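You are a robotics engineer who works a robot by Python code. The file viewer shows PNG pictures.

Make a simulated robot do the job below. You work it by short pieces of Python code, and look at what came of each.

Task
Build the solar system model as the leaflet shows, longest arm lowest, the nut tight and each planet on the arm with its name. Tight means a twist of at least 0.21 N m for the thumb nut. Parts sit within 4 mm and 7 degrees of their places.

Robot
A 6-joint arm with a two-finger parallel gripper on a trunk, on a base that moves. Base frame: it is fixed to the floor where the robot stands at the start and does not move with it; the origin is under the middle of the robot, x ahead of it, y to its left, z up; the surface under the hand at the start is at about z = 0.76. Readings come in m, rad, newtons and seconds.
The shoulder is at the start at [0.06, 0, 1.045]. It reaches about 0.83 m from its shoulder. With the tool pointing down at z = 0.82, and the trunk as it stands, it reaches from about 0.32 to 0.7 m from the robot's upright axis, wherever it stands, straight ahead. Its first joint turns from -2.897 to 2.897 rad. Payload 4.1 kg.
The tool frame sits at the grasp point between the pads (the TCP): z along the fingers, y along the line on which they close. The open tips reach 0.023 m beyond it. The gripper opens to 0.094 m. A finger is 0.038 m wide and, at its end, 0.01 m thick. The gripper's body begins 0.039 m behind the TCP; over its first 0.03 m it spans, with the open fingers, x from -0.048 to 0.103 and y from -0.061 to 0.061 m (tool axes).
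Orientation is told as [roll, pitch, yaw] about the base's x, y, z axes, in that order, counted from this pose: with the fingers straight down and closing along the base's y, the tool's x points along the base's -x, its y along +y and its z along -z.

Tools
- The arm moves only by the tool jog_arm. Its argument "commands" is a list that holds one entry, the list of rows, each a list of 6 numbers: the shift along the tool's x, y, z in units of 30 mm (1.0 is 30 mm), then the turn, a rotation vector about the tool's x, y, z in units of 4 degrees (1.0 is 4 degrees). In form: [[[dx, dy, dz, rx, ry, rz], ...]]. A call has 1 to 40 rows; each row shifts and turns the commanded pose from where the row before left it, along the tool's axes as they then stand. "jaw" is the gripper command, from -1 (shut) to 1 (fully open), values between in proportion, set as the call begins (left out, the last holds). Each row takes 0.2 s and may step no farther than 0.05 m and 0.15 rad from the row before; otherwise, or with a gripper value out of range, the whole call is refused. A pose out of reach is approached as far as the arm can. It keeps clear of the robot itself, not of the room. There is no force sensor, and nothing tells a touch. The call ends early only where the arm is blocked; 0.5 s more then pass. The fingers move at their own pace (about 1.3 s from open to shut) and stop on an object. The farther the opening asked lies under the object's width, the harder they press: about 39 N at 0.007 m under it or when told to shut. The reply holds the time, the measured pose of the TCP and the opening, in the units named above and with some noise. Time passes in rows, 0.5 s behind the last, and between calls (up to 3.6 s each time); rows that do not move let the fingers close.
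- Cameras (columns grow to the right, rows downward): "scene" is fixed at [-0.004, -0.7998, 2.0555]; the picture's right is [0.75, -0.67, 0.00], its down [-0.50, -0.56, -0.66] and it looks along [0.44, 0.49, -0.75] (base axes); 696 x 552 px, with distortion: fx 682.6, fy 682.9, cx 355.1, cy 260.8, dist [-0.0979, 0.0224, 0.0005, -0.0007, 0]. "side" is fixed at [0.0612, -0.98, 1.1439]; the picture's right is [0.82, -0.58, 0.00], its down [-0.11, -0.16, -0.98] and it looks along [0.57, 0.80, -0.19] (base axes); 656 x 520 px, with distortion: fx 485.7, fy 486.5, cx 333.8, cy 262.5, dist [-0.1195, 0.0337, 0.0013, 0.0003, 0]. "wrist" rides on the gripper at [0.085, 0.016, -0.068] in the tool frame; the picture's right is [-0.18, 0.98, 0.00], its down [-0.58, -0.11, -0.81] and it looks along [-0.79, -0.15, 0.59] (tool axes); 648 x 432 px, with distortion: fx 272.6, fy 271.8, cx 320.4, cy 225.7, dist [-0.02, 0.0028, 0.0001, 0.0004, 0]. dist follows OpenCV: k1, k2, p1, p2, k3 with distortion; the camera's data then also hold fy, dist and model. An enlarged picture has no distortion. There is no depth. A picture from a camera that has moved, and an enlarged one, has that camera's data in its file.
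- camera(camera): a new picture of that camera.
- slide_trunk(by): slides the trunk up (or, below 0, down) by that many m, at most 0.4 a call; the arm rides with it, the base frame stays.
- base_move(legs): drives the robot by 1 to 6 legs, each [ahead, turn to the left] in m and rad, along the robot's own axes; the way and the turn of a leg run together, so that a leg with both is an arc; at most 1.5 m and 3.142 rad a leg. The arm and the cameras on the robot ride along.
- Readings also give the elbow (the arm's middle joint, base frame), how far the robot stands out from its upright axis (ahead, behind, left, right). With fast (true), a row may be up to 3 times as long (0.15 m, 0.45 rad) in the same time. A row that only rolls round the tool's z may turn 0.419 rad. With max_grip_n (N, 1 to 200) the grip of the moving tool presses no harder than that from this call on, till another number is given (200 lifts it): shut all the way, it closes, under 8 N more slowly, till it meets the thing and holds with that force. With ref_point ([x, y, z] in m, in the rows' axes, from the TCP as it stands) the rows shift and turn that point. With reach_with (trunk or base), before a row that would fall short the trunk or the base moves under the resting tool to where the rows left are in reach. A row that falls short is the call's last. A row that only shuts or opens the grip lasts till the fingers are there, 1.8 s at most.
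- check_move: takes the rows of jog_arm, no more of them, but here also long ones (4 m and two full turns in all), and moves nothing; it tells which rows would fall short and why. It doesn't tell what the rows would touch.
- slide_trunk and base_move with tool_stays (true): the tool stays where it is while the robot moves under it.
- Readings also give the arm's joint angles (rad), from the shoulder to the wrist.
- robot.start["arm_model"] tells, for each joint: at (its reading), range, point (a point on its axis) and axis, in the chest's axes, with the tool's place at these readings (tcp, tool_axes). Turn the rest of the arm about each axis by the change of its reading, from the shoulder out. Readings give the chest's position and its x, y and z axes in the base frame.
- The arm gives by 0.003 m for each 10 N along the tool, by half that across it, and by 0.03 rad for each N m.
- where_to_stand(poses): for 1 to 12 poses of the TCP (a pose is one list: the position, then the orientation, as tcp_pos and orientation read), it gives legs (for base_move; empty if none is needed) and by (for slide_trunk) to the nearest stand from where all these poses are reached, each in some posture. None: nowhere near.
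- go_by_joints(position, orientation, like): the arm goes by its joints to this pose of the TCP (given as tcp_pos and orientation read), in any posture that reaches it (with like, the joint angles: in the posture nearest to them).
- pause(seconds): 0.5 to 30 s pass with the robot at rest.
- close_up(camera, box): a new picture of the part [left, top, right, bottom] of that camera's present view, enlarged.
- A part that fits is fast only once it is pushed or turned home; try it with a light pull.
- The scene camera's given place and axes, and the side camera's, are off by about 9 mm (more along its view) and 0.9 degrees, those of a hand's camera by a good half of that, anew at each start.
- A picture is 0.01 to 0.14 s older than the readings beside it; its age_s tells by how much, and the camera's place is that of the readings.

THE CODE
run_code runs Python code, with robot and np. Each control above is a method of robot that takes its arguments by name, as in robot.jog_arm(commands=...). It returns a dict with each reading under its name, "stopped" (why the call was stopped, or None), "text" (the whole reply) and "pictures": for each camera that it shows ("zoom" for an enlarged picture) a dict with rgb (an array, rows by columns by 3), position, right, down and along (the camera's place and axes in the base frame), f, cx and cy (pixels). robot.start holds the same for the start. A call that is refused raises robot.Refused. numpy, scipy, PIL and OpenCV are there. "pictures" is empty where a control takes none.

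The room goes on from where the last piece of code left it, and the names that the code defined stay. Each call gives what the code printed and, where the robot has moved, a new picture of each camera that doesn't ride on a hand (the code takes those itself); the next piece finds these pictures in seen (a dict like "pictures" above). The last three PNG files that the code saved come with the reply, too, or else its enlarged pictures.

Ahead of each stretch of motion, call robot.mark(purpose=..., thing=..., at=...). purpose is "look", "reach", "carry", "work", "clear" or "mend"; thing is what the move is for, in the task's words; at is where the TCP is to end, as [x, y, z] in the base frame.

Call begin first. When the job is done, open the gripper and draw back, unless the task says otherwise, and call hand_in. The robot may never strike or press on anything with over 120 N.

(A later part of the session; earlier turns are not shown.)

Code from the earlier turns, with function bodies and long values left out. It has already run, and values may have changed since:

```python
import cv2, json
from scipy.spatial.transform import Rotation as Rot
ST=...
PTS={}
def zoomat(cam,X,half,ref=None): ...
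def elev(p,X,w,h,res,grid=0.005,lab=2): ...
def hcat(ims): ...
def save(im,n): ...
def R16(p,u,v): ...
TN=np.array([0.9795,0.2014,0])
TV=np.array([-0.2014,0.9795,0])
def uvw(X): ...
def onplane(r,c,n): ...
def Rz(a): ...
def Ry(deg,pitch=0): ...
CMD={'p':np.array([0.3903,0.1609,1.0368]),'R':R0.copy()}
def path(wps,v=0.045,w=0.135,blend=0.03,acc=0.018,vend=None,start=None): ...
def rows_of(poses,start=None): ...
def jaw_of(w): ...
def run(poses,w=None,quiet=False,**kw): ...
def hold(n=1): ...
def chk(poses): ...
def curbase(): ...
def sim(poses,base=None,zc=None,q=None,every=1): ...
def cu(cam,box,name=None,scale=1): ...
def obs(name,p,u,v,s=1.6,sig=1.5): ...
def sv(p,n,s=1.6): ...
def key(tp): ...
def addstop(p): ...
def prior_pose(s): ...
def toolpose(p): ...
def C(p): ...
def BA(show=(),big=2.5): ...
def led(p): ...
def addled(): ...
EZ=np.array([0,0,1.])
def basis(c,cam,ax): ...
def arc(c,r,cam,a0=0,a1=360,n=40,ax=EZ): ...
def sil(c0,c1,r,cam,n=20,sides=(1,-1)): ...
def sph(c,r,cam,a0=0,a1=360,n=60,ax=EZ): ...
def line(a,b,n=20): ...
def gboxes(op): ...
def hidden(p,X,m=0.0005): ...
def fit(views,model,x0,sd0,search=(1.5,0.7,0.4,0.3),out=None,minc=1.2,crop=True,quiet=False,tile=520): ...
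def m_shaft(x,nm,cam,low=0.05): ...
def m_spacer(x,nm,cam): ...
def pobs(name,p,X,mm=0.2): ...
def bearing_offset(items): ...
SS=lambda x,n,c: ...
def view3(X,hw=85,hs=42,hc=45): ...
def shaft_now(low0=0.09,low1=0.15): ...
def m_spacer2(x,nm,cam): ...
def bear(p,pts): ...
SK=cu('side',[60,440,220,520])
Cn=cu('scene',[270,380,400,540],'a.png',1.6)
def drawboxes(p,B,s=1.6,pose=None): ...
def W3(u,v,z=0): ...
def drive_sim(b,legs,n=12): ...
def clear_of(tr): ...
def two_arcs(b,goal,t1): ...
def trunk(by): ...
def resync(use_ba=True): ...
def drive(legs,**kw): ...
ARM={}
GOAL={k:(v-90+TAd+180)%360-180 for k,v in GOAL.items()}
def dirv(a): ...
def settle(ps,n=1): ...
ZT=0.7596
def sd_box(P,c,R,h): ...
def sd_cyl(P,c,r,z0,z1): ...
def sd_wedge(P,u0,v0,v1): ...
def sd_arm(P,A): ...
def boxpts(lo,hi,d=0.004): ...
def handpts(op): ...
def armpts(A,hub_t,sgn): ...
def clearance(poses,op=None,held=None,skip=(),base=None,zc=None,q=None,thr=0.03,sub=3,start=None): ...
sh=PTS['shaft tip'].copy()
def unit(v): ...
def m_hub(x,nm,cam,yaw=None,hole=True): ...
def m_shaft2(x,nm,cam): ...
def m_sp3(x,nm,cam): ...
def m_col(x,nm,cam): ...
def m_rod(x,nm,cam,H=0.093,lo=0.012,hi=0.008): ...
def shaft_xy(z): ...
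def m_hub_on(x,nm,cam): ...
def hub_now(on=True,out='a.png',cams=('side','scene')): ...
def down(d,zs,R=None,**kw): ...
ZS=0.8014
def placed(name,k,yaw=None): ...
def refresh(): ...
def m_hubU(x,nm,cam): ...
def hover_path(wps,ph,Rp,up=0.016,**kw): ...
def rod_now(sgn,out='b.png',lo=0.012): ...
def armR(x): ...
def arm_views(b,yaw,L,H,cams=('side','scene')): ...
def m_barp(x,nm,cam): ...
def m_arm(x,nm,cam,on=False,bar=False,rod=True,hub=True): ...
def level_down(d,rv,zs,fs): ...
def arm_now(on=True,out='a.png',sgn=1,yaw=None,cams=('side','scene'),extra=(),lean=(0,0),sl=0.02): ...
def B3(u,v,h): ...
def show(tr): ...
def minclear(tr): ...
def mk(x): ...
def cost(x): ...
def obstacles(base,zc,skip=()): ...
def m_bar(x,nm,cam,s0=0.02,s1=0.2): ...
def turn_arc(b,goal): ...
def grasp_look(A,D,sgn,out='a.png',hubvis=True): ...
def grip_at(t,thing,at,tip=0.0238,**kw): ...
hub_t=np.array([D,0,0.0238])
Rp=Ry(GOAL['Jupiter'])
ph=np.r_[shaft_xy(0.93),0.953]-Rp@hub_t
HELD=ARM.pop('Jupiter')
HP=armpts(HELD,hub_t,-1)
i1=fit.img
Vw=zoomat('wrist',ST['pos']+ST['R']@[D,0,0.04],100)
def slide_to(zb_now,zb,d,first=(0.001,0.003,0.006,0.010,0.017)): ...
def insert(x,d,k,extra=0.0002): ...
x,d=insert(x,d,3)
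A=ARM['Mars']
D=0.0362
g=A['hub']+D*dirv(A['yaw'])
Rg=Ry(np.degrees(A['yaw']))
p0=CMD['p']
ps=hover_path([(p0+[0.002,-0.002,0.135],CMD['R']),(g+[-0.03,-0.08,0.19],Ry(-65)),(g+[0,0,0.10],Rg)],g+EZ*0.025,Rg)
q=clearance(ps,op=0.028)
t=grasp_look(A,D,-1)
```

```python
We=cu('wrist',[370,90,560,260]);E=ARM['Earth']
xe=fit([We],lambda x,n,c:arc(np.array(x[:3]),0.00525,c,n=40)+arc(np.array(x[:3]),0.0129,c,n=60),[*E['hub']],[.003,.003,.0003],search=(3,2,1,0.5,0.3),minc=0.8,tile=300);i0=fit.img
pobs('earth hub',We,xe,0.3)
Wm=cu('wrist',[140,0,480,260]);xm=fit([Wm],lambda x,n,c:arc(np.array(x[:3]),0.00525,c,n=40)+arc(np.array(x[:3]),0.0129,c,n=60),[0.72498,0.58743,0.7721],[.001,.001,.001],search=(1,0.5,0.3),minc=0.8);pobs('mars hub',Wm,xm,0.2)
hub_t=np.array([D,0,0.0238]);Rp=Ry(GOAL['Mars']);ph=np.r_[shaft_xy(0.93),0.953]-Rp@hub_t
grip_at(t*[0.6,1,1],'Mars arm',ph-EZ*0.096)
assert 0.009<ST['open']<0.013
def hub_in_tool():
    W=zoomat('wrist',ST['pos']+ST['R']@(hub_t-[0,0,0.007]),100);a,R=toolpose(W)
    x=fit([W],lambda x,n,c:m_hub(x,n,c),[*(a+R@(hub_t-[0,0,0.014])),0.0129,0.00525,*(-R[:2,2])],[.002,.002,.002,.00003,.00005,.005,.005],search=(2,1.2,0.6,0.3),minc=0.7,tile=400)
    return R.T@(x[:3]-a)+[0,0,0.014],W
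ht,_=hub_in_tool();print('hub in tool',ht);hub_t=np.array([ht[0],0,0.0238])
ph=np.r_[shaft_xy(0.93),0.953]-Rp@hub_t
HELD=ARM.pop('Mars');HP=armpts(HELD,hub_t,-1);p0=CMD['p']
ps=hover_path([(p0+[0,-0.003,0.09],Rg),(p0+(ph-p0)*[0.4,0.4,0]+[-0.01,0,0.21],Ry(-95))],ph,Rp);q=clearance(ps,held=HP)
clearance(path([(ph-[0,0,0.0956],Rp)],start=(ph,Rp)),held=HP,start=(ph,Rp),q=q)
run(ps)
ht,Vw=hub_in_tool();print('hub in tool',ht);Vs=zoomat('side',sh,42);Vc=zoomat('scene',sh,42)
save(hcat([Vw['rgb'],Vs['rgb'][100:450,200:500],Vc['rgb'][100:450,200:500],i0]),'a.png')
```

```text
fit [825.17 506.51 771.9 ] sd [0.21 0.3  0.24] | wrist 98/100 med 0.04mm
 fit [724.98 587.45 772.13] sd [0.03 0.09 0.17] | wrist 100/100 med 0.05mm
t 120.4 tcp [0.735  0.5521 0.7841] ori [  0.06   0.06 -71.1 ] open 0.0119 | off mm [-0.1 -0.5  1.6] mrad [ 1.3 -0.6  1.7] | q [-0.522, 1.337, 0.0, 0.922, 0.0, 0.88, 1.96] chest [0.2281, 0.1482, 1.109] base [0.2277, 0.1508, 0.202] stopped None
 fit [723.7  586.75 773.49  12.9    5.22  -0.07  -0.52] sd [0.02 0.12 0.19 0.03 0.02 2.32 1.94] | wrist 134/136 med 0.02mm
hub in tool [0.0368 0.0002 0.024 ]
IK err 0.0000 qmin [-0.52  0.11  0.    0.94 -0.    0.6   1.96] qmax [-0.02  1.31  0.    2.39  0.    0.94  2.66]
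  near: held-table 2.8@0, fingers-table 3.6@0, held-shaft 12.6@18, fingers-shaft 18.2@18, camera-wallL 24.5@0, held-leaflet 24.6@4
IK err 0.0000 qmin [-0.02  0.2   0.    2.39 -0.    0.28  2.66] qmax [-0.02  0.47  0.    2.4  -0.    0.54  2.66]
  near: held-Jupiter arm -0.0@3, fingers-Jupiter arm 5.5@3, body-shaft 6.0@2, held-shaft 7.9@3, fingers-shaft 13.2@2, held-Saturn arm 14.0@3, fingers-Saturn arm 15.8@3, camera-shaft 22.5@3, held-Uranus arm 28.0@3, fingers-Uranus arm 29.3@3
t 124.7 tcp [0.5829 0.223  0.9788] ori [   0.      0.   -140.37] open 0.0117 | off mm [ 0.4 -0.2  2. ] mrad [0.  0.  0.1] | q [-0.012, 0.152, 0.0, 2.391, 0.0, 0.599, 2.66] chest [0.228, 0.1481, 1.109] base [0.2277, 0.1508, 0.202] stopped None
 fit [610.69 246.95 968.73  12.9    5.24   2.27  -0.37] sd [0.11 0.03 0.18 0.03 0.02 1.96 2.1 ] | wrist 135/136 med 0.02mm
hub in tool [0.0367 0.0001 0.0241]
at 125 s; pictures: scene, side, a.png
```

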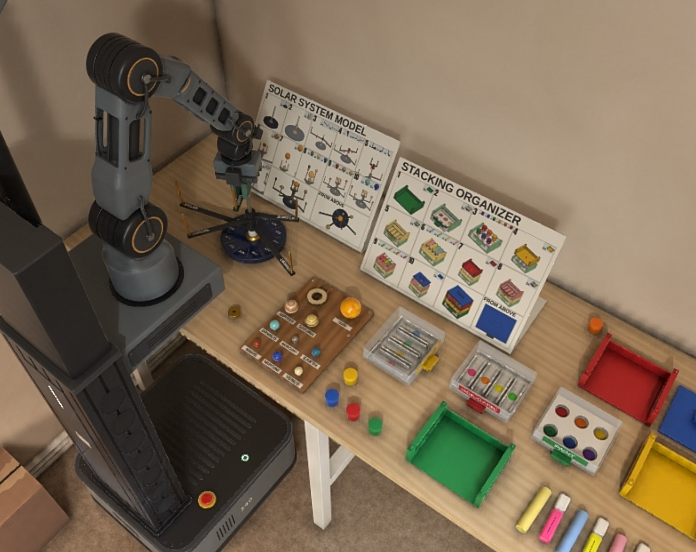

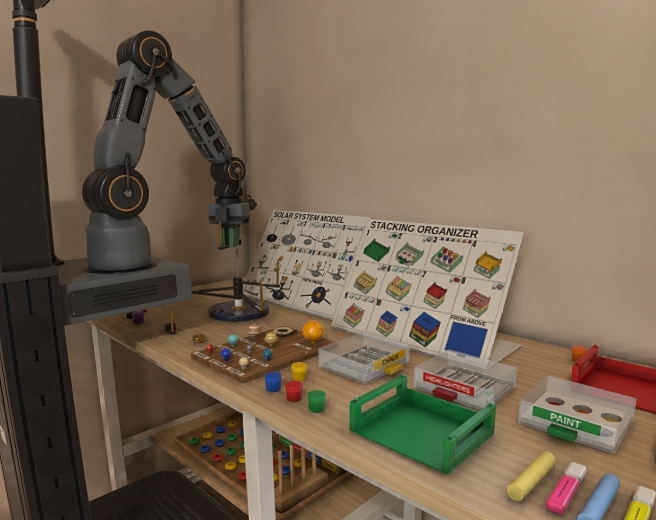

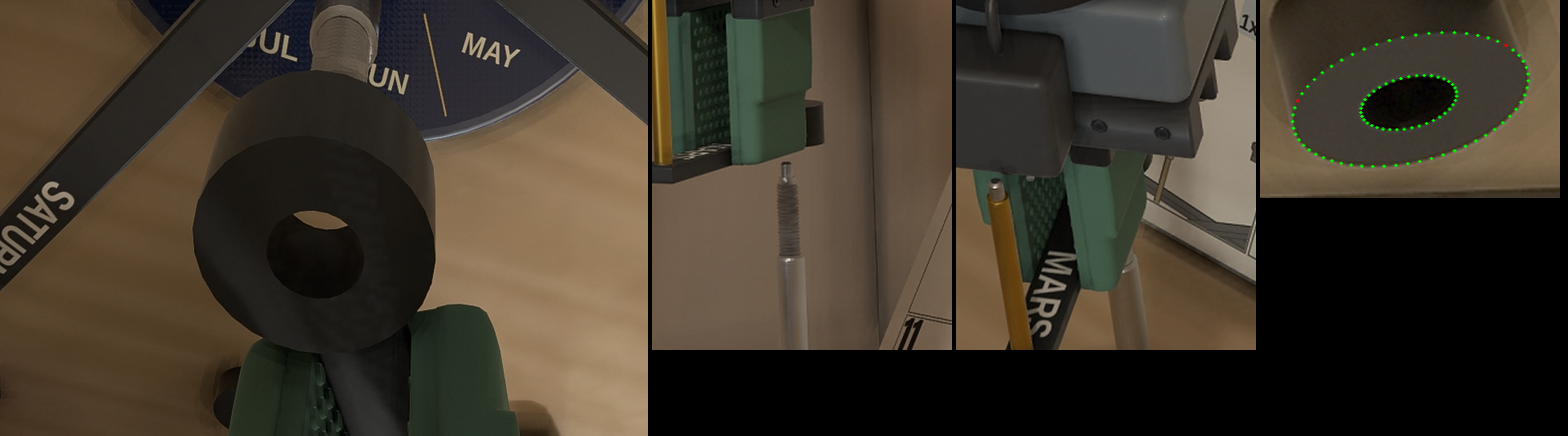

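```python
def shaft_fit(p,z0,z1):
    c0=np.r_[shaft_xy(0.9),0]
    def m(x,n,c):
        b=np.array([x[0],x[1],0]);cur=[]
        if z1>0.917: cur+=sil(b+EZ*max(z0,0.916),b+EZ*min(z1,0.936),0.0039,c,20)
        if z0<0.909: cur+=sil(b+EZ*z0,b+EZ*min(z1,0.909),x[2],c,40)
        return cur
    x=fit([p],m,[*c0[:2],0.005],[.001,.001,.0001],search=(2,1.2,0.6,0.3),minc=0.8,tile=300);return np.array([x[0],x[1],0.9])
def hub_bear(on,out=None):
    X=ST['pos']+ST['R']@(hub_t-[0,0,0.014]);zb=X[2]-0.014;its=[];ims=[]
    W=zoomat('wrist',X-EZ*0.02,120);a,R=toolpose(W)
    A=fit([W],m_hub_on if on else m_hub,[*(a+R@(hub_t-[0,0,0.014])),0.0129,0.00524,*(-R[:2,2])],[.001,.001,.001,.00002,.00003,.003,.003],search=(1.5,1,0.6,0.3),minc=0.7,tile=300);ims.append(fit.img)
    B=shaft_fit(W,max(zb-0.075,0.875),zb-0.026) if not on else shaft_fit(W,max(0.875,zb-0.06),zb-0.026);ims.append(fit.img);its.append((W,A,B))
    S=zoomat('side',X-EZ*0.025,42)
    A2=fit([S],m_hub_on,[*X,0.01283,0.0052,0,0],[.0015,.0015,.002,.00002,.00003,.003,.003],search=(2,1.2,0.6,0.3),tile=300);ims.append(fit.img)
    B2=shaft_fit(S,0.88,zb-0.008);ims.append(fit.img);its.append((S,A2,B2))
    d=bearing_offset(its);print('to axis mm',np.round(d*1000,2),'hub bottom z',round((A2[2]-0.014)*1000,1));fit.img=hcat(ims)
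    if out: save(fit.img,out)
    return A2,d
x,d=hub_bear(False,'a.png')
```

```text
fit [610.68 246.96 968.68  12.9    5.23   2.17  -0.32] sd [0.08 0.03 0.13 0.02 0.02 1.97 1.97] | wrist 135/136 med 0.02mm
 fit [619.72 249.86   3.91] sd [0.26 0.07 0.03] | wrist 83/95 med 0.05mm
 fit [611.29 246.45 967.41  12.83   5.2    0.11   0.31] sd [0.62 1.35 0.21 0.02 0.03 2.93 2.87] | side 32/32 med 0.02mm
 fit [610.88 246.64   4.84] sd [0.41 0.93 0.03] | side 113/120 med 0.07mm
   wrist across [ 0.27 -0.96] -0.44 mm; own fit [  9.04   2.91 -68.68]
   side across [-0.91  0.4 ] 0.45 mm; own fit [ -0.41   0.19 -67.41]
to axis mm [-0.33  0.37] hub bottom z 953.4
at 125 s; pictures: a.png
```

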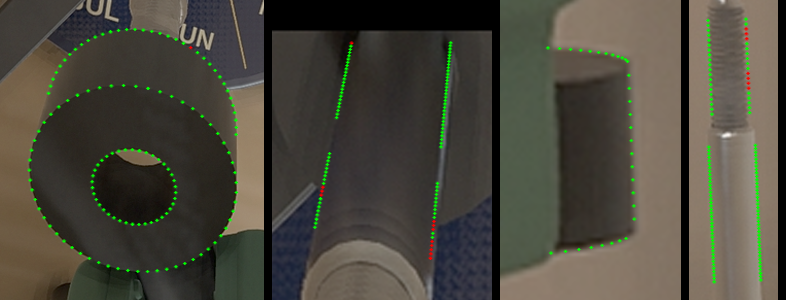

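```python
T=0.9534-0.918
down(d*0.4,[T*f for f in(0.1,0.3,0.58,0.83,0.97,1)])
def hub_bear2(out='a.png'):
    "hub on the thread: shaft seen above the hub by the hand camera"
    X=ST['pos']+ST['R']@(hub_t-[0,0,0.014]);zb=X[2]-0.014;its=[];ims=[]
    W=zoomat('wrist',X,110);a,R=toolpose(W)
    A=fit([W],lambda x,n,c:arc(np.array(x[:3]),0.0129,c,-130,130,60)+arc(np.array(x[:3])-EZ*0.014,0.0129,c,-80,80,36),[*(a+R@(hub_t-[0,0,0.014]))],[.001,.001,.001],search=(1.5,1,0.6,0.3),minc=0.7,tile=300);ims.append(fit.img)
    def m(x,n,c):
        t=np.array(x[:3]);return sph(t-EZ*0.002,0.002,c,-70,70,20)+sil(t-EZ*0.0095,t-EZ*0.014,0.0039,c,14)+sil(t-EZ*0.002,t-EZ*0.004,0.002,c,8)
    B=fit([W],m,[A[0],A[1],0.9464+(A[2]-X[2])],[.001,.001,.001],search=(1.5,1,0.6,0.3),minc=0.7,tile=300);ims.append(fit.img);its.append((W,A,B))
    S=zoomat('side',X-EZ*0.025,42)
    A2=fit([S],m_hub_on,[*X,0.01283,0.0052,0,0],[.0015,.0015,.002,.00002,.00003,.003,.003],search=(2,1.2,0.6,0.3),tile=300);ims.append(fit.img)
    B2=shaft_fit(S,0.88,zb-0.008);its.append((S,A2,B2))
    d=bearing_offset(its);print('to axis mm',np.round(d*1000,2),'hub bottom z',round((A2[2]-0.014)*1000,1));save(hcat(ims),out)
    return A2,d
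x,d=hub_bear2()
```

```text
t 126.1 tcp [0.5825 0.2221 0.942 ] ori [   0.      0.   -140.26] open 0.0117 | off mm [ 0.2 -1.2  0.6] mrad [0.  0.  2.1] | q [-0.012, 0.262, 0.0, 2.405, 0.002, 0.475, 2.658] chest [0.2279, 0.1481, 1.109] base [0.2277, 0.1508, 0.202] stopped None
 fit [610.37 246.29 931.85] sd [0.05 0.02 0.1 ] | wrist 96/96 med 0.03mm
 fit [611.08 246.92 948.86] sd [0.24 0.07 0.3 ] | wrist 64/64 med 0.02mm
 fit [610.12 245.77 931.24  12.83   5.2    0.3    0.  ] sd [0.65 1.42 0.26 0.02 0.03 2.97 2.86] | side 30/30 med 0.02mm
 fit [610.68 246.57   4.84] sd [0.41 0.92 0.03] | side 80/80 med 0.06mm
   wrist across [ 0.27 -0.96] -0.41 mm; own fit [ 0.71  0.62 17.01]
   side across [-0.91  0.4 ] -0.19 mm; own fit [  0.55   0.79 -31.24]
to axis mm [0.45 0.56] hub bottom z 917.2
at 126 s; pictures: scene, side, a.png
```

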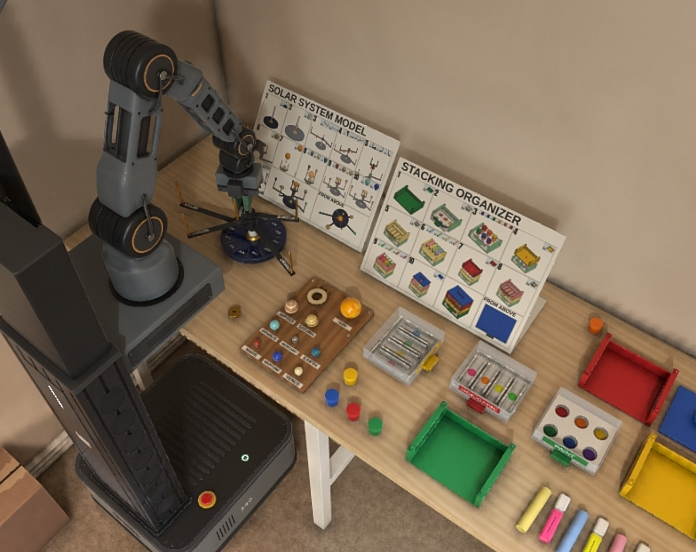

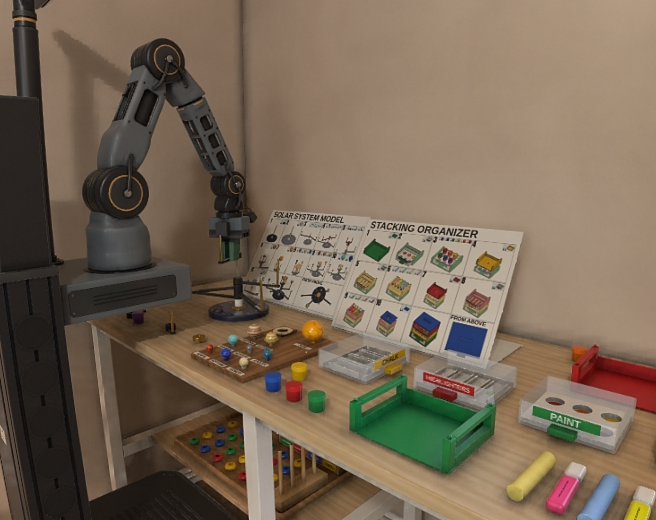

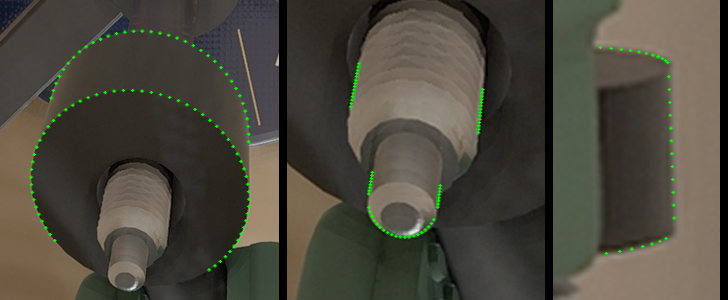

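```python
slide_to(x[2]-0.014,ZS+0.014*4+0.0004,d*0.6)
X=np.r_[sh[:2],ZS+0.014*4];S=zoomat('side',X,40)
A2=fit([S],m_hub_on,[*(X+EZ*0.014),0.01283,0.0052,0,0],[.0005,.0005,.002,.00002,.00003,.003,.003],search=(2,1.2,0.6,0.3),tile=300)
print('left rail',[uvw(onplane(R16(SK,*uv),TN*0.405,TN)).round(3) for uv in[(440,235),(445,302)]])
print('mid rail',[uvw(onplane(R16(Cn,*uv),TN*0.405,TN)).round(3) for uv in[(530,540),(533,572),(528,430)]])
Sh=cu('side',[140,420,300,520])
save(hcat([elev(S,X,0.07,0.06,0.00015),Sh['rgb']]),'a.png')
for v in(0.44,0.457,0.465): print([uvw(onplane(R16(SK,*uv),TV*v,TV)).round(3) for uv in[(626,160),(628,186)]])
```

```text
t 128.5 tcp [0.5834 0.2213 0.8833] ori [  -0.11    0.11 -140.26] open 0.0117 | off mm [ 0.8 -2.4  1.3] mrad [ 2.8 -0.3  2.1] | q [-0.012, 0.463, 0.0, 2.389, 0.007, 0.29, 2.651] chest [0.2278, 0.1481, 1.109] base [0.2277, 0.1508, 0.202] stopped None
 fit [610.65 246.76 872.2   12.83   5.2   -0.2   -0.21] sd [0.23 0.47 0.16 0.02 0.03 2.98 3.01] | side 21/22 med 0.08mm
left rail [array([0.405, 0.446, 0.305]), array([0.405, 0.447, 0.266])]
mid rail [array([ 0.405, -0.309,  0.303]), array([ 0.405, -0.31 ,  0.266]), array([ 0.405, -0.31 ,  0.43 ])]
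[array([0.502, 0.44 , 0.307]), array([0.502, 0.44 , 0.292])]
[array([0.51 , 0.457, 0.297]), array([0.51 , 0.457, 0.281])]
[array([0.513, 0.465, 0.292]), array([0.513, 0.465, 0.276])]
at 129 s; pictures: scene, side, a.png
```

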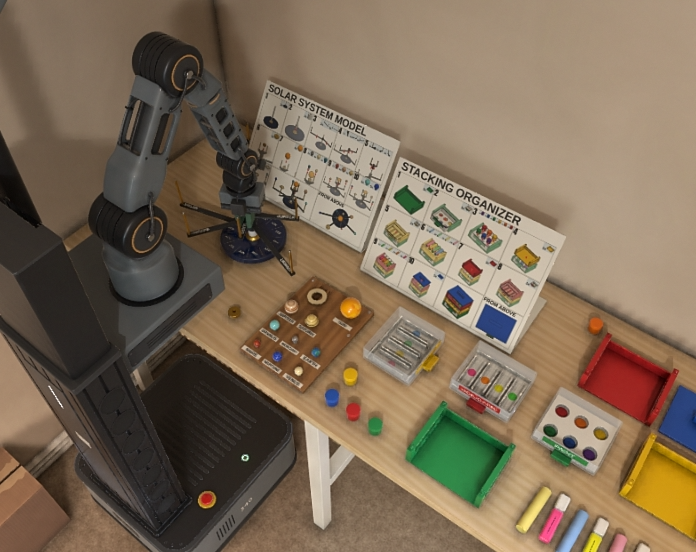

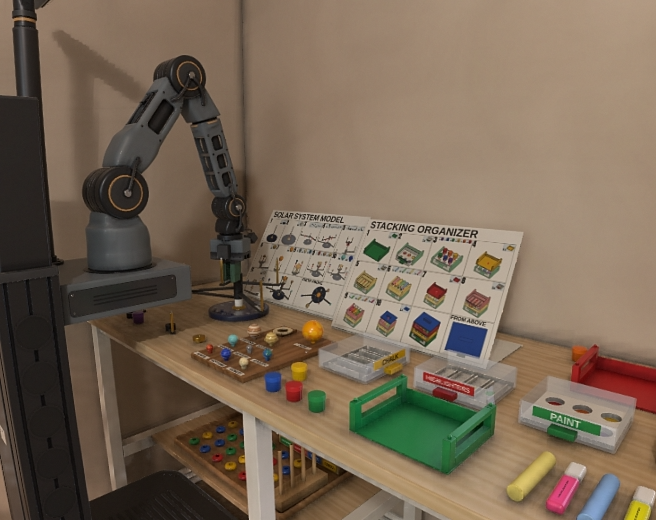

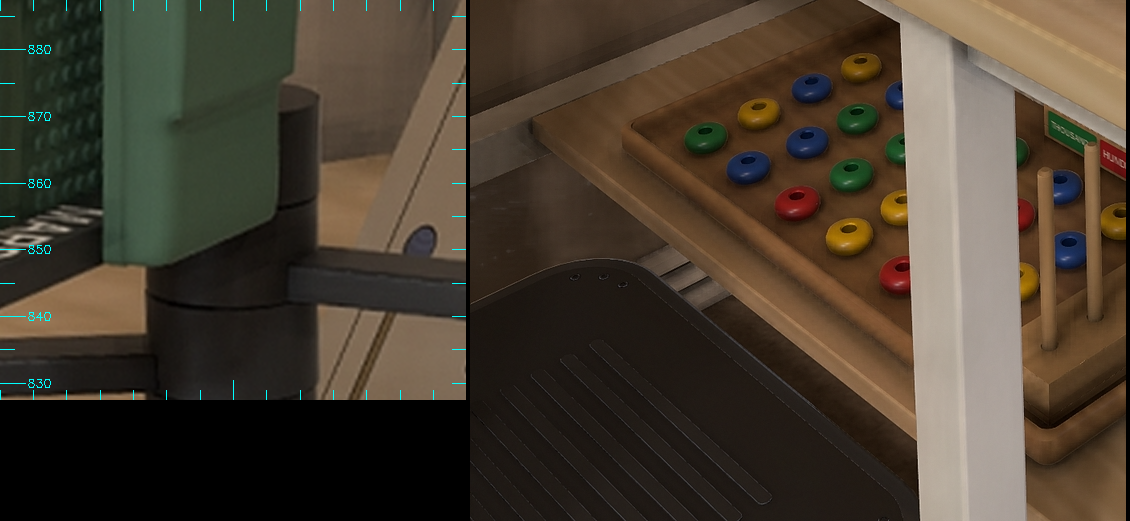

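```python
robot.mark(purpose='clear',thing='Mars arm',at=[0.583,0.223,0.99])
run(hold(1),w=0.026,quiet=True)
placed('Mars',4)
A=ARM['Earth'];A['hub'][:2]=[0.8247,0.5063];A['yaw']=np.radians(82.1);A['L']=0.071;D=0.0355
g=A['hub']+D*dirv(A['yaw']);g[2]=ZT+0.0012
Rg=Rot.from_rotvec(-dirv(A['yaw'])*np.radians(3)).as_matrix()@Ry(np.degrees(A['yaw'])-180);g=g-Rg@[0,0,0.023];print(uvw(g),uvw(g-Rg[:,2]*0.177))
p0=CMD['p'];robot.mark(purpose='reach',thing='Earth arm',at=[float(t) for t in g])
mid=W3(0.815,0.385,0.93)
ps=path([(p0+[-0.001,-0.001,0.125],CMD['R']),(W3(0.72,0.30,1.0),Ry(-112)),(mid,Rg)],acc=0.014,blend=0.02);q=clearance(ps,op=0.026)
b,z=curbase();b2=(b[0]+0.052*np.cos(b[2]),b[1]+0.052*np.sin(b[2]),b[2]);st=(mid+0.052*dirv(b[2]),Rg)
ps2=hover_path([(g+TN*-0.012+TV*0.004+[0,0,0.085],Rg)],g+EZ*0.025,Rg,start=st);q2=clearance(ps2,op=0.026,base=b2,q=q,start=st)
clearance([(g,Rg)],start=ps2[-1],q=q2,op=0.026,base=b2);
```

```text
[0.9205 0.3637 0.7838] [0.9118 0.3668 0.9605]
IK err 0.0000 qmin [-0.54  0.09  0.    1.23 -0.05  0.33  2.47] qmax [-0.02  0.93  0.    2.4  -0.    0.94  2.69]
  near: body-Mars arm 5.3@0, body-shaft 5.6@0, fingers-Mars arm 5.7@0, fingers-Jupiter arm 10.2@0, fingers-shaft 16.5@0, fingers-Saturn arm 21.6@0, camera-shaft 27.4@0
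IK err 0.0000 qmin [-0.53  0.96  0.    0.85 -0.05  0.93  2.39] qmax [-0.46  1.33  0.    1.21 -0.05  0.94  2.46]
  near: camera-wallB 6.7@6, fingers-Earth arm 14.2@8, body-wallB 19.6@6, body-Earth arm 21.4@8, wrist-leaflet 24.3@5, fingers-table 25.0@8, forearm-leaflet 25.1@8, body-leaflet 25.6@5
IK err 0.0000 qmin [-0.46  1.4   0.    0.79 -0.05  0.91  2.4 ] qmax [-0.46  1.4   0.    0.79 -0.05  0.91  2.4 ]
  near: fingers-table -0.0@0, fingers-Earth arm 5.8@0, body-Earth arm 6.6@0, camera-wallB 6.7@0, body-wallB 19.6@0, forearm-leaflet 20.9@0, wrist-leaflet 24.3@0, body-leaflet 25.6@0
at 129 s; pictures: scene, side
```

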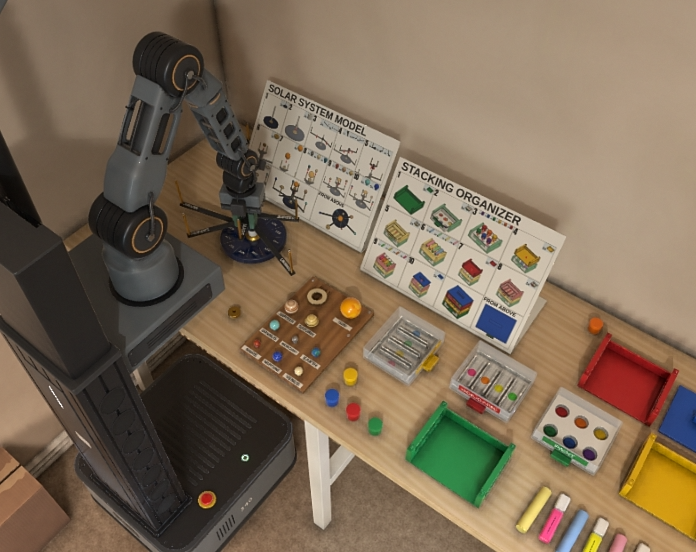

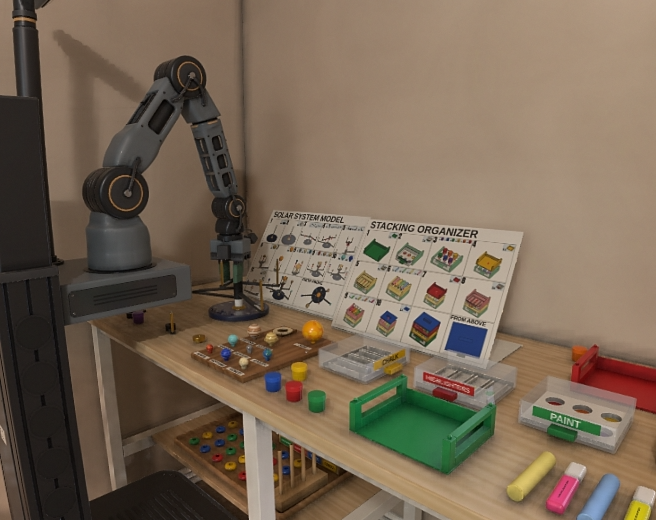

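```python
run(ps)
drive([[0.052,0]])
addled()
Wb=cu('wrist',[324,0,648,260]);Sb=zoomat('scene',ST['pos']+[0.03,0.05,0],75)
save(hcat([Wb['rgb'],Sb['rgb']]),'a.png')
```

```text
t 132.6 tcp [0.7228 0.5398 0.9314] ori [  2.98  -0.29 -97.92] open 0.0255 | off mm [ 2.  -1.4  1.4] mrad [-4.9  1.  -0.3] | q [-0.532, 0.937, 0.0, 1.223, -0.054, 0.951, 2.468] chest [0.228, 0.1481, 1.109] base [0.2277, 0.1508, 0.202] stopped None
t 133.7 tcp [0.7754 0.5492 0.931 ] ori [  3.04  -0.17 -97.92] open 0.0255 | off mm [0. 0. 0.] mrad [0. 0. 0.] | q [-0.532, 0.935, 0.0, 1.227, -0.052, 0.948, 2.468] chest [0.2798, 0.1586, 1.1096] base [0.2795, 0.1575, 0.186] stopped None
stand u,v [0.3055 0.098 ] heading to table -1.0 chest ((0.2798, 0.1586, np.float64(0.19441470893596335)), 1.1096)
scene lamp off mm [-0.1   0.68]
side no lamp
at 134 s; pictures: scene, side, a.png
```

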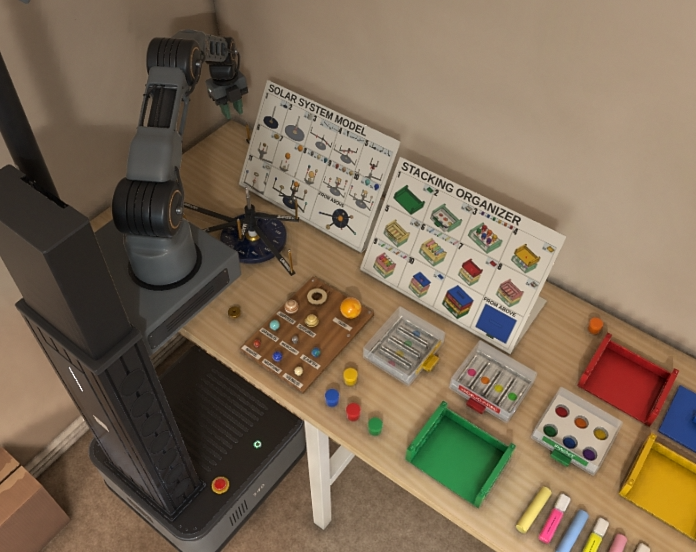

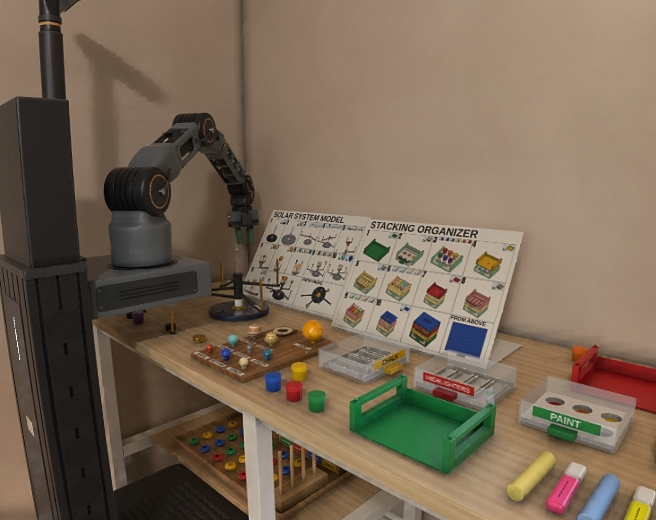

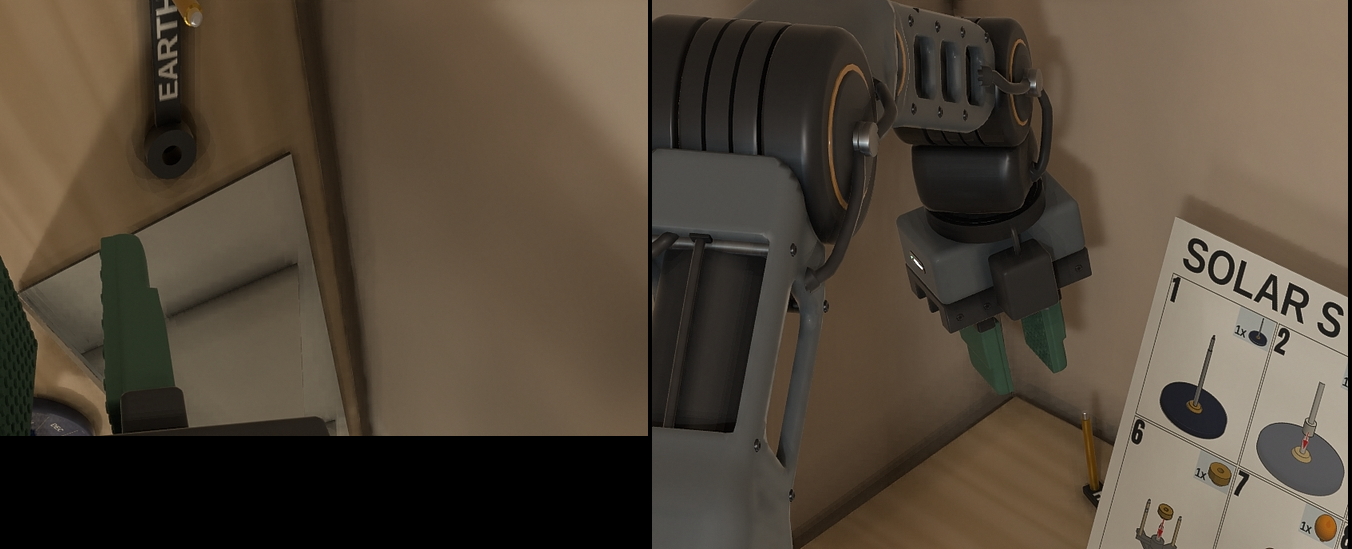

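```python
obs('earth hub',Wb,172,156,s=1,sig=1);obs('earth tip',Wb,194,20,s=1,sig=2)
BA(show=['earth hub','earth tip','shaft tip','collar'])
h,t_=PTS['earth hub'],PTS['earth tip'];print(np.degrees(np.arctan2(*(t_-h)[1::-1])),np.linalg.norm((t_-h)[:2]))
A['hub'][:2]=h[:2];A['yaw']=np.arctan2(*(t_-h)[1::-1])
g=A['hub']+D*dirv(A['yaw']);g[2]=ZT+0.0012
Rg=Rot.from_rotvec(-dirv(A['yaw'])*np.radians(3)).as_matrix()@Ry(np.degrees(A['yaw'])-180);g=g-Rg@[0,0,0.023]
resync()
ps2=hover_path([(g+TN*-0.012+TV*0.004+[0,0,0.085],Rg)],g+EZ*0.025,Rg);q2=clearance(ps2,op=0.026)
run(ps2)
Wn=cu('wrist',[140,0,480,260]);a,R=toolpose(Wn)
def m(x,n,c):
    h=np.array([x[0],x[1],x[2]]);e=dirv(x[3]);f=np.cross(EZ,e);s=np.sign((c-h)@f);r=h+e*A['L']
    return line(h+e*0.016-f*s*0.0059+EZ*0.005,h+e*(A['L']-0.01)-f*s*0.0059+EZ*0.005,40)+arc(h+EZ*0.014,0.0129,c,n=60)+arc(h+EZ*0.014,0.00525,c,n=40)+sil(r+EZ*0.01,r+EZ*0.058,0.00295,c,30)+sph(r+EZ*(A['H']-0.002),0.002,c,-70,70,20)
x=fit([Wn],m,[*A['hub'][:2],ZT,A['yaw']],[.002,.002,.001,.02],search=(2.5,1.5,1,0.6,0.3),minc=0.8,tile=430)
save(hcat([Wn['rgb'],fit.img]),'a.png');t=R.T@(x[:3]+D*dirv(x[3])-a);print('grasp point on table, in tool mm',np.round(t*1000,1),'world',(x[:3]+D*dirv(x[3])-a-R@[0,0,0.023])*1000,'yaw diff',round(np.degrees(x[3]-A['yaw']),2))
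```

```text
scene [-2.   6.6 -1.4] [-0.116  0.769 -0.418] sd [0.8 0.8 0.6] [0.03 0.03 0.02]
side [ 5.2 -1.5  7.4] [ 0.805 -0.015  0.158] sd [0.5 0.5 0.5] [0.02 0.02 0.02]
wrist [ 5.6  2.5 -6.4] [ 0.407 -0.338  0.058] sd [0.2 0.3 0.3] [0.05 0.04 0.04]
last stop [ 0.29  0.02 -0.28  0.35 -0.06  0.12]
collar [0.6107 0.2466 0.7751] [0.2 0.3 0.4]
earth hub [0.8245 0.5066 0.773 ] [0.4 0.4 0.4]
earth tip [0.8348 0.5772 0.8263] [0.6 0.5 0.7]
shaft tip [0.6108 0.2468 0.9463] [0.3 0.3 0.4]
cost 87.6 286
81.65187342988838 0.07137851729767052
IK err 0.0000 qmin [-0.53  0.97  0.    0.85 -0.05  0.92  2.4 ] qmax [-0.47  1.33  0.    1.2  -0.05  0.94  2.46]
  near: camera-wallB 5.9@5, fingers-Earth arm 14.2@8, body-wallB 19.5@6, body-Earth arm 21.4@8, wrist-leaflet 24.6@5, fingers-table 25.0@8, forearm-leaflet 25.4@8, body-leaflet 25.8@5
t 135.9 tcp [0.8282 0.5411 0.8093] ori [  3.09  -0.06 -98.49] open 0.0255 | off mm [-0.2 -0.8  0.5] mrad [-1.2 -1.5 -2.5] | q [-0.464, 1.328, 0.0, 0.855, -0.049, 0.923, 2.405] chest [0.2787, 0.1592, 1.1092] base [0.2794, 0.1575, 0.186] stopped None
 fit [ 824.02  505.62  758.63 1419.32] sd [0.1  0.24 0.26 0.9 ] | wrist 180/190 med 0.06mm
grasp point on table, in tool mm [-0.1 -1.3 50.2] world [  0.0977  -0.1609 -27.2267] yaw diff -0.33
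at 136 s; pictures: scene, side, a.png
```

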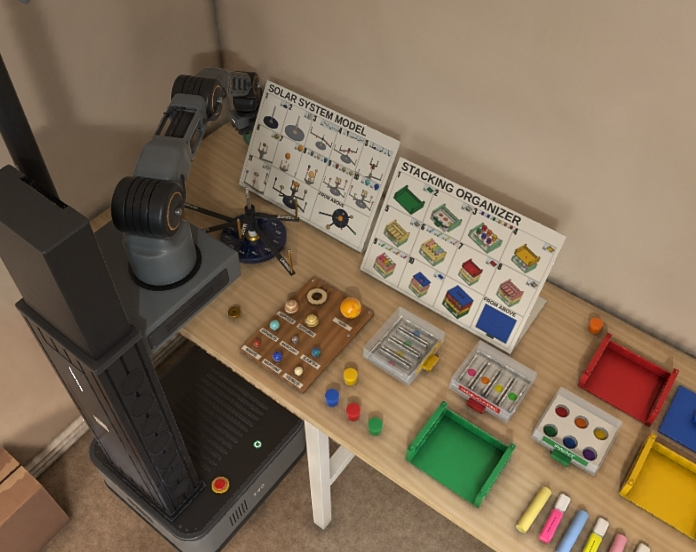

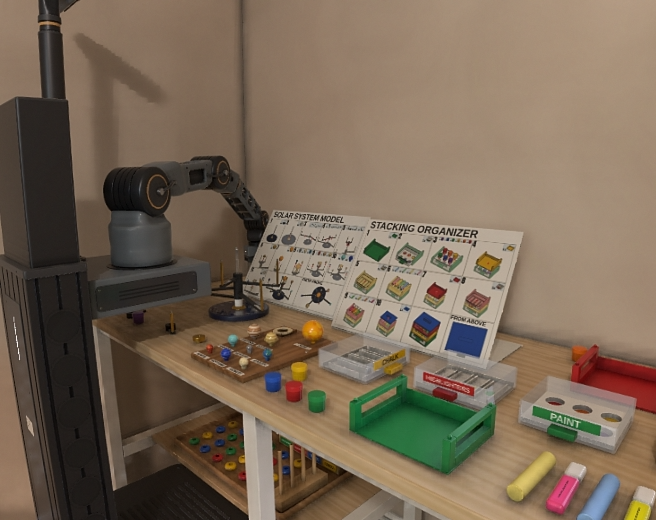

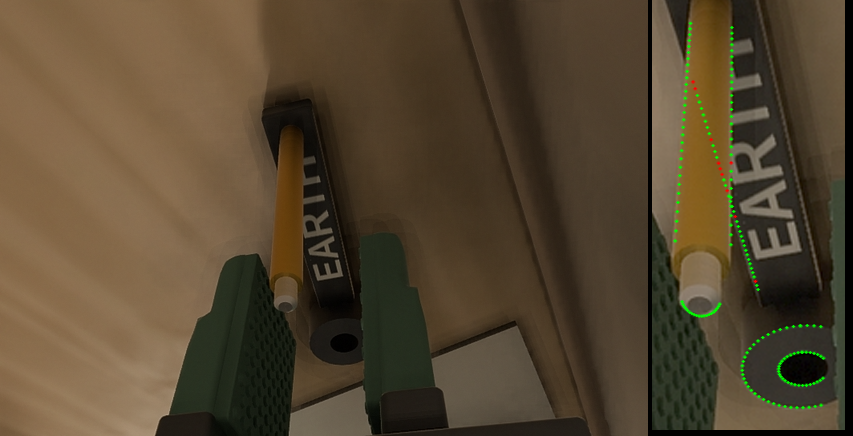

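```python
run(path([(CMD['p']-EZ*0.0259,CMD['R'])],v=0.015,acc=0.008))
robot.mark(purpose='carry',thing='Earth arm',at=[0.628,0.278,0.902]);run(hold(1),w=0)
assert 0.009<ST['open']<0.013
hub_t=Rg.T@(-D*dirv(A['yaw'])-EZ*0.0013)+[0,0,0.023];print(hub_t)
Rp=Rz(np.radians(GOAL['Earth'])-x[3])@Rg;ph=np.r_[shaft_xy(0.93),0.953]-Rp@hub_t
HELD=ARM.pop('Earth');HP=armpts(HELD,hub_t,1);p0=CMD['p']
ps=hover_path([(p0-TN*0.004+[0,0,0.03],Rg),(p0-TN*0.06+TV*0.015+[0,0,0.12],Rg),(W3(0.74,0.30,0.995),Rp)],ph,Rp);q=clearance(ps,held=HP)
clearance(path([(ph-[0,0,0.0745],Rp)],start=(ph,Rp)),held=HP,start=(ph,Rp),q=q)
run(ps)
x,d=hub_now(on=False,out='a.png')
```

```text
t 136.8 tcp [0.8289 0.5403 0.7838] ori [  3.09  -0.06 -98.49] open 0.0255 | off mm [ 0.5 -1.6  0.9] mrad [-1.2 -1.5 -2.5] | q [-0.464, 1.398, 0.0, 0.794, -0.049, 0.913, 2.407] chest [0.2785, 0.1591, 1.1093] base [0.2794, 0.1575, 0.186] stopped None
t 137.8 tcp [0.8287 0.5406 0.7834] ori [  3.04  -0.06 -98.43] open 0.0116 | off mm [ 0.3 -1.3  0.5] mrad [-1.1 -0.5 -1.5] | q [-0.464, 1.4, 0.0, 0.791, -0.049, 0.915, 2.407] chest [0.2785, 0.1592, 1.1092] base [0.2794, 0.1575, 0.186] stopped None
[-0.0355 -0.0001  0.0243]
IK err 0.0000 qmin [-0.53  0.11  0.    0.83 -0.08  0.56  2.4 ] qmax [-0.19  1.36  0.    2.39 -0.05  0.91  2.8 ]
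  near: held-table 2.1@0, fingers-table 3.3@0, camera-wallB 6.4@0, held-shaft 12.3@16, fingers-shaft 17.0@16, body-wallB 20.0@0, forearm-leaflet 23.9@0, wrist-leaflet 24.6@0, body-leaflet 25.8@0
IK err 0.0000 qmin [-0.19  0.19  0.    2.4  -0.13  0.32  2.51] qmax [-0.19  0.39  0.    2.4  -0.08  0.52  2.57]
  near: body-shaft 4.1@3, held-Mars arm 6.4@3, held-shaft 7.3@3, fingers-Mars arm 9.4@3, fingers-shaft 10.9@3, held-Jupiter arm 20.4@3, fingers-Jupiter arm 22.6@3
t 141.5 tcp [0.6266 0.2776 0.9772] ori [   3.04   -0.06 -118.43] open 0.0116 | off mm [ 0.  -0.8 -0.1] mrad [-1.2 -0.1 -1.4] | q [-0.187, 0.15, 0.0, 2.395, -0.075, 0.564, 2.51] chest [0.2788, 0.1592, 1.1092] base [0.2794, 0.1575, 0.186] stopped None
 fit [610.08 245.93 966.7   12.86   5.11  -1.24  -3.08] sd [0.04 0.06 0.04 0.02 0.05 3.37 3.3 ] | side 72/72 med 0.05mm; scene 110/112 med 0.03mm
hub bottom z 952.7 to axis mm [0.75 0.76] in tool [-35.7  -0.7  24.5] hub-cmd [-0.69 -0.68 -0.3 ]
at 142 s; pictures: scene, side, a.png
```

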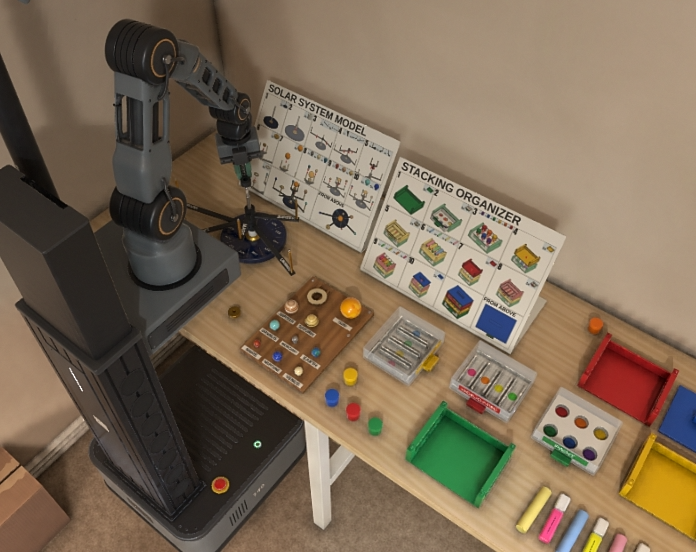

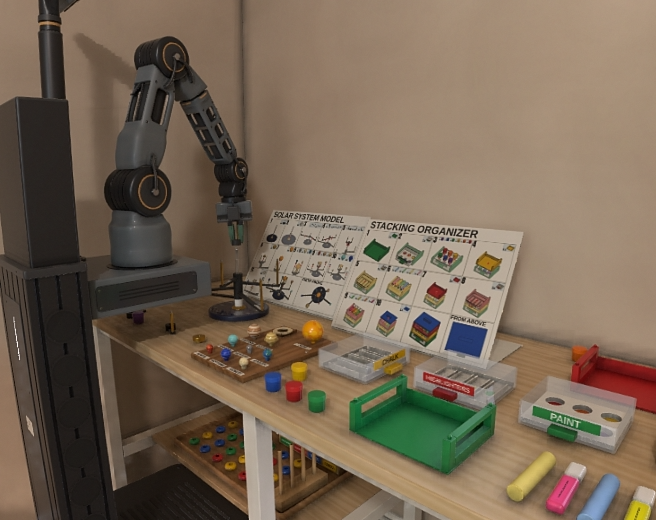

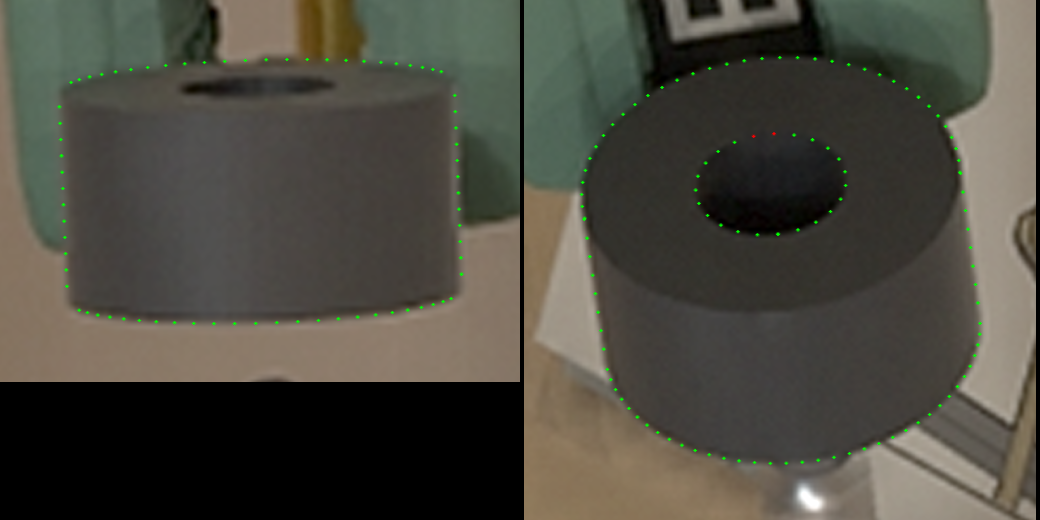

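```python
def shaft_xy(z): return PTS['collar'][:2]+np.clip((z-0.775)/0.171,0,1.1)*(PTS['shaft tip'][:2]-PTS['collar'][:2])
d=shaft_xy(0.93)-x[:2];T=x[2]-0.014-0.918
down(d*0.6,[T*f for f in(0.1,0.3,0.58,0.83,0.97,1)])
x,d=hub_now(out=None)
assert np.linalg.norm(d)<0.0011
slide_to(x[2]-0.014,0.8785,d*0.5)
x,d=hub_now(out=None)
X=np.r_[sh[:2],0.91];save(elev(zoomat('side',X,40),X,0.08,0.11,0.00016),'a.png')
```

```text
t 143.2 tcp [0.6271 0.2779 0.9431] ori [   3.04   -0.06 -118.43] open 0.0116 | off mm [ 0.1 -1.   0.5] mrad [-1.2 -0.1 -1.4] | q [-0.185, 0.258, 0.0, 2.402, -0.093, 0.449, 2.527] chest [0.2786, 0.1591, 1.1092] base [0.2794, 0.1575, 0.186] stopped None
 fit [611.04 245.51 932.76  12.86   5.2   -5.17  -1.53] sd [0.05 0.07 0.05 0.02 0.2  4.1  4.05] | side 72/72 med 0.08mm; scene 88/88 med 0.03mm
hub bottom z 918.8 to axis mm [-0.23  1.28] in tool [-36.1   0.   24.4] hub-cmd [-0.16 -1.61  0.47]
Traceback (most recent call last):
  File "code81", line 6, in <module>
    assert np.linalg.norm(d)<0.0011
           ^^^^^^^^^^^^^^^^^^^^^^^^
AssertionError
at 143 s; pictures: scene, side, 381_zoom.png, 382_zoom.png
```

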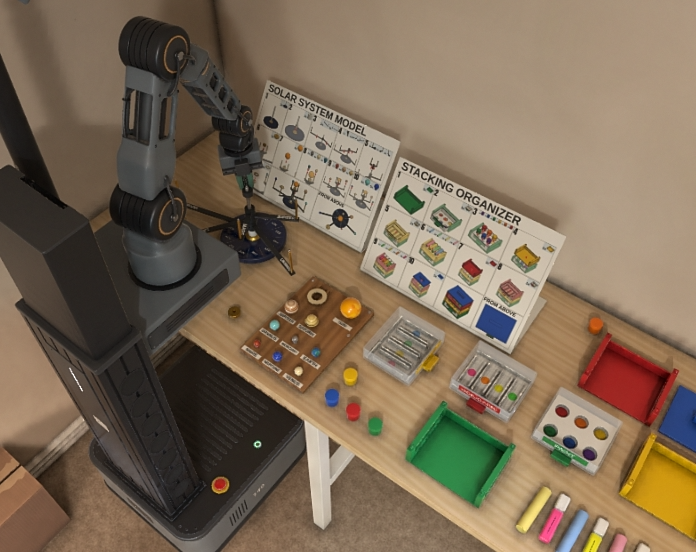

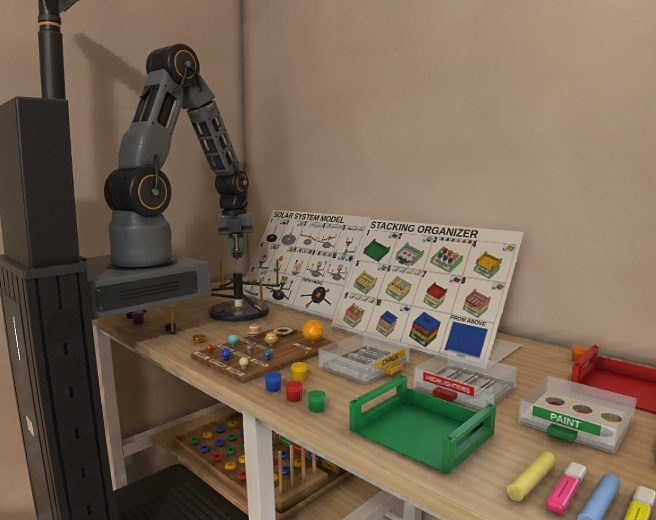

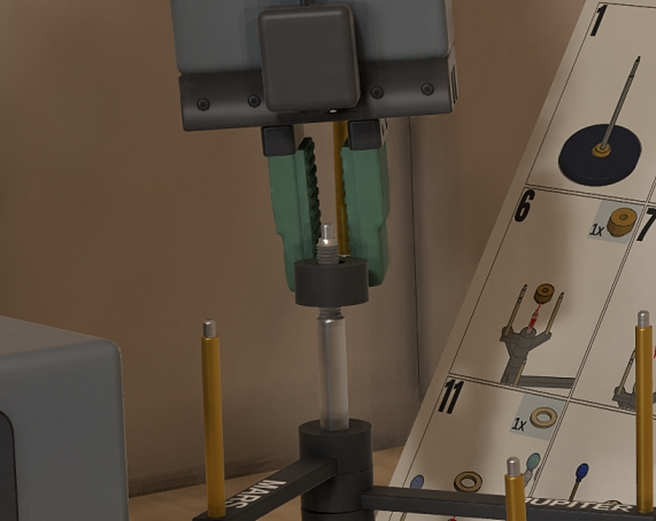

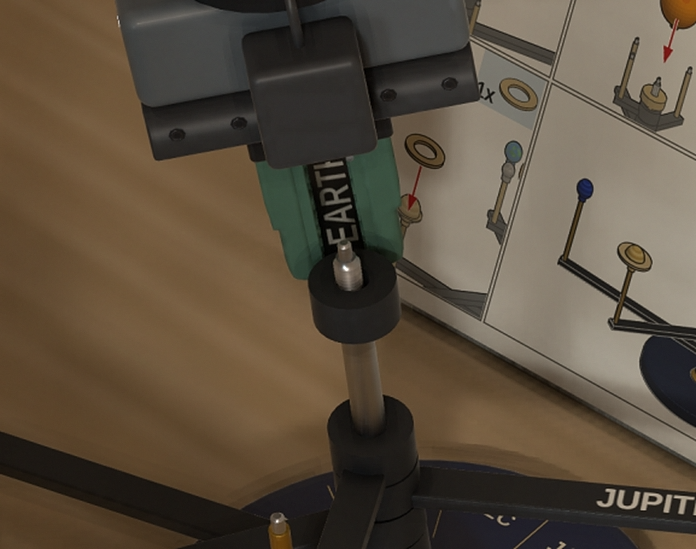

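```python
slide_to(x[2]-0.014,0.879,d*0.85,first=(0.0007,0.002,0.0045,0.008,0.013,0.020))
x,d=hub_now(out=None)
X=np.r_[sh[:2],0.91];save(elev(zoomat('side',X,40),X,0.08,0.11,0.00016),'a.png')
```

```text
t 145.4 tcp [0.6277 0.2784 0.9035] ori [   3.04   -0.06 -118.43] open 0.0116 | off mm [ 0.9 -1.6  0.7] mrad [-1.2 -0.1 -1.4] | q [-0.188, 0.391, 0.0, 2.398, -0.127, 0.321, 2.571] chest [0.2787, 0.1592, 1.1092] base [0.2793, 0.1575, 0.186] stopped None
 fit [610.78 246.97 892.75  12.87   5.2   -0.37  -1.72] sd [0.05 0.08 0.05 0.02 0.2  4.17 4.43] | side 72/72 med 0.06mm; scene 84/88 med 0.04mm
hub bottom z 878.7 to axis mm [ 0.01 -0.24] in tool [-35.7  -1.2  24.8] hub-cmd [-0.23 -1.23  0.21]
at 145 s; pictures: scene, side, a.png
```

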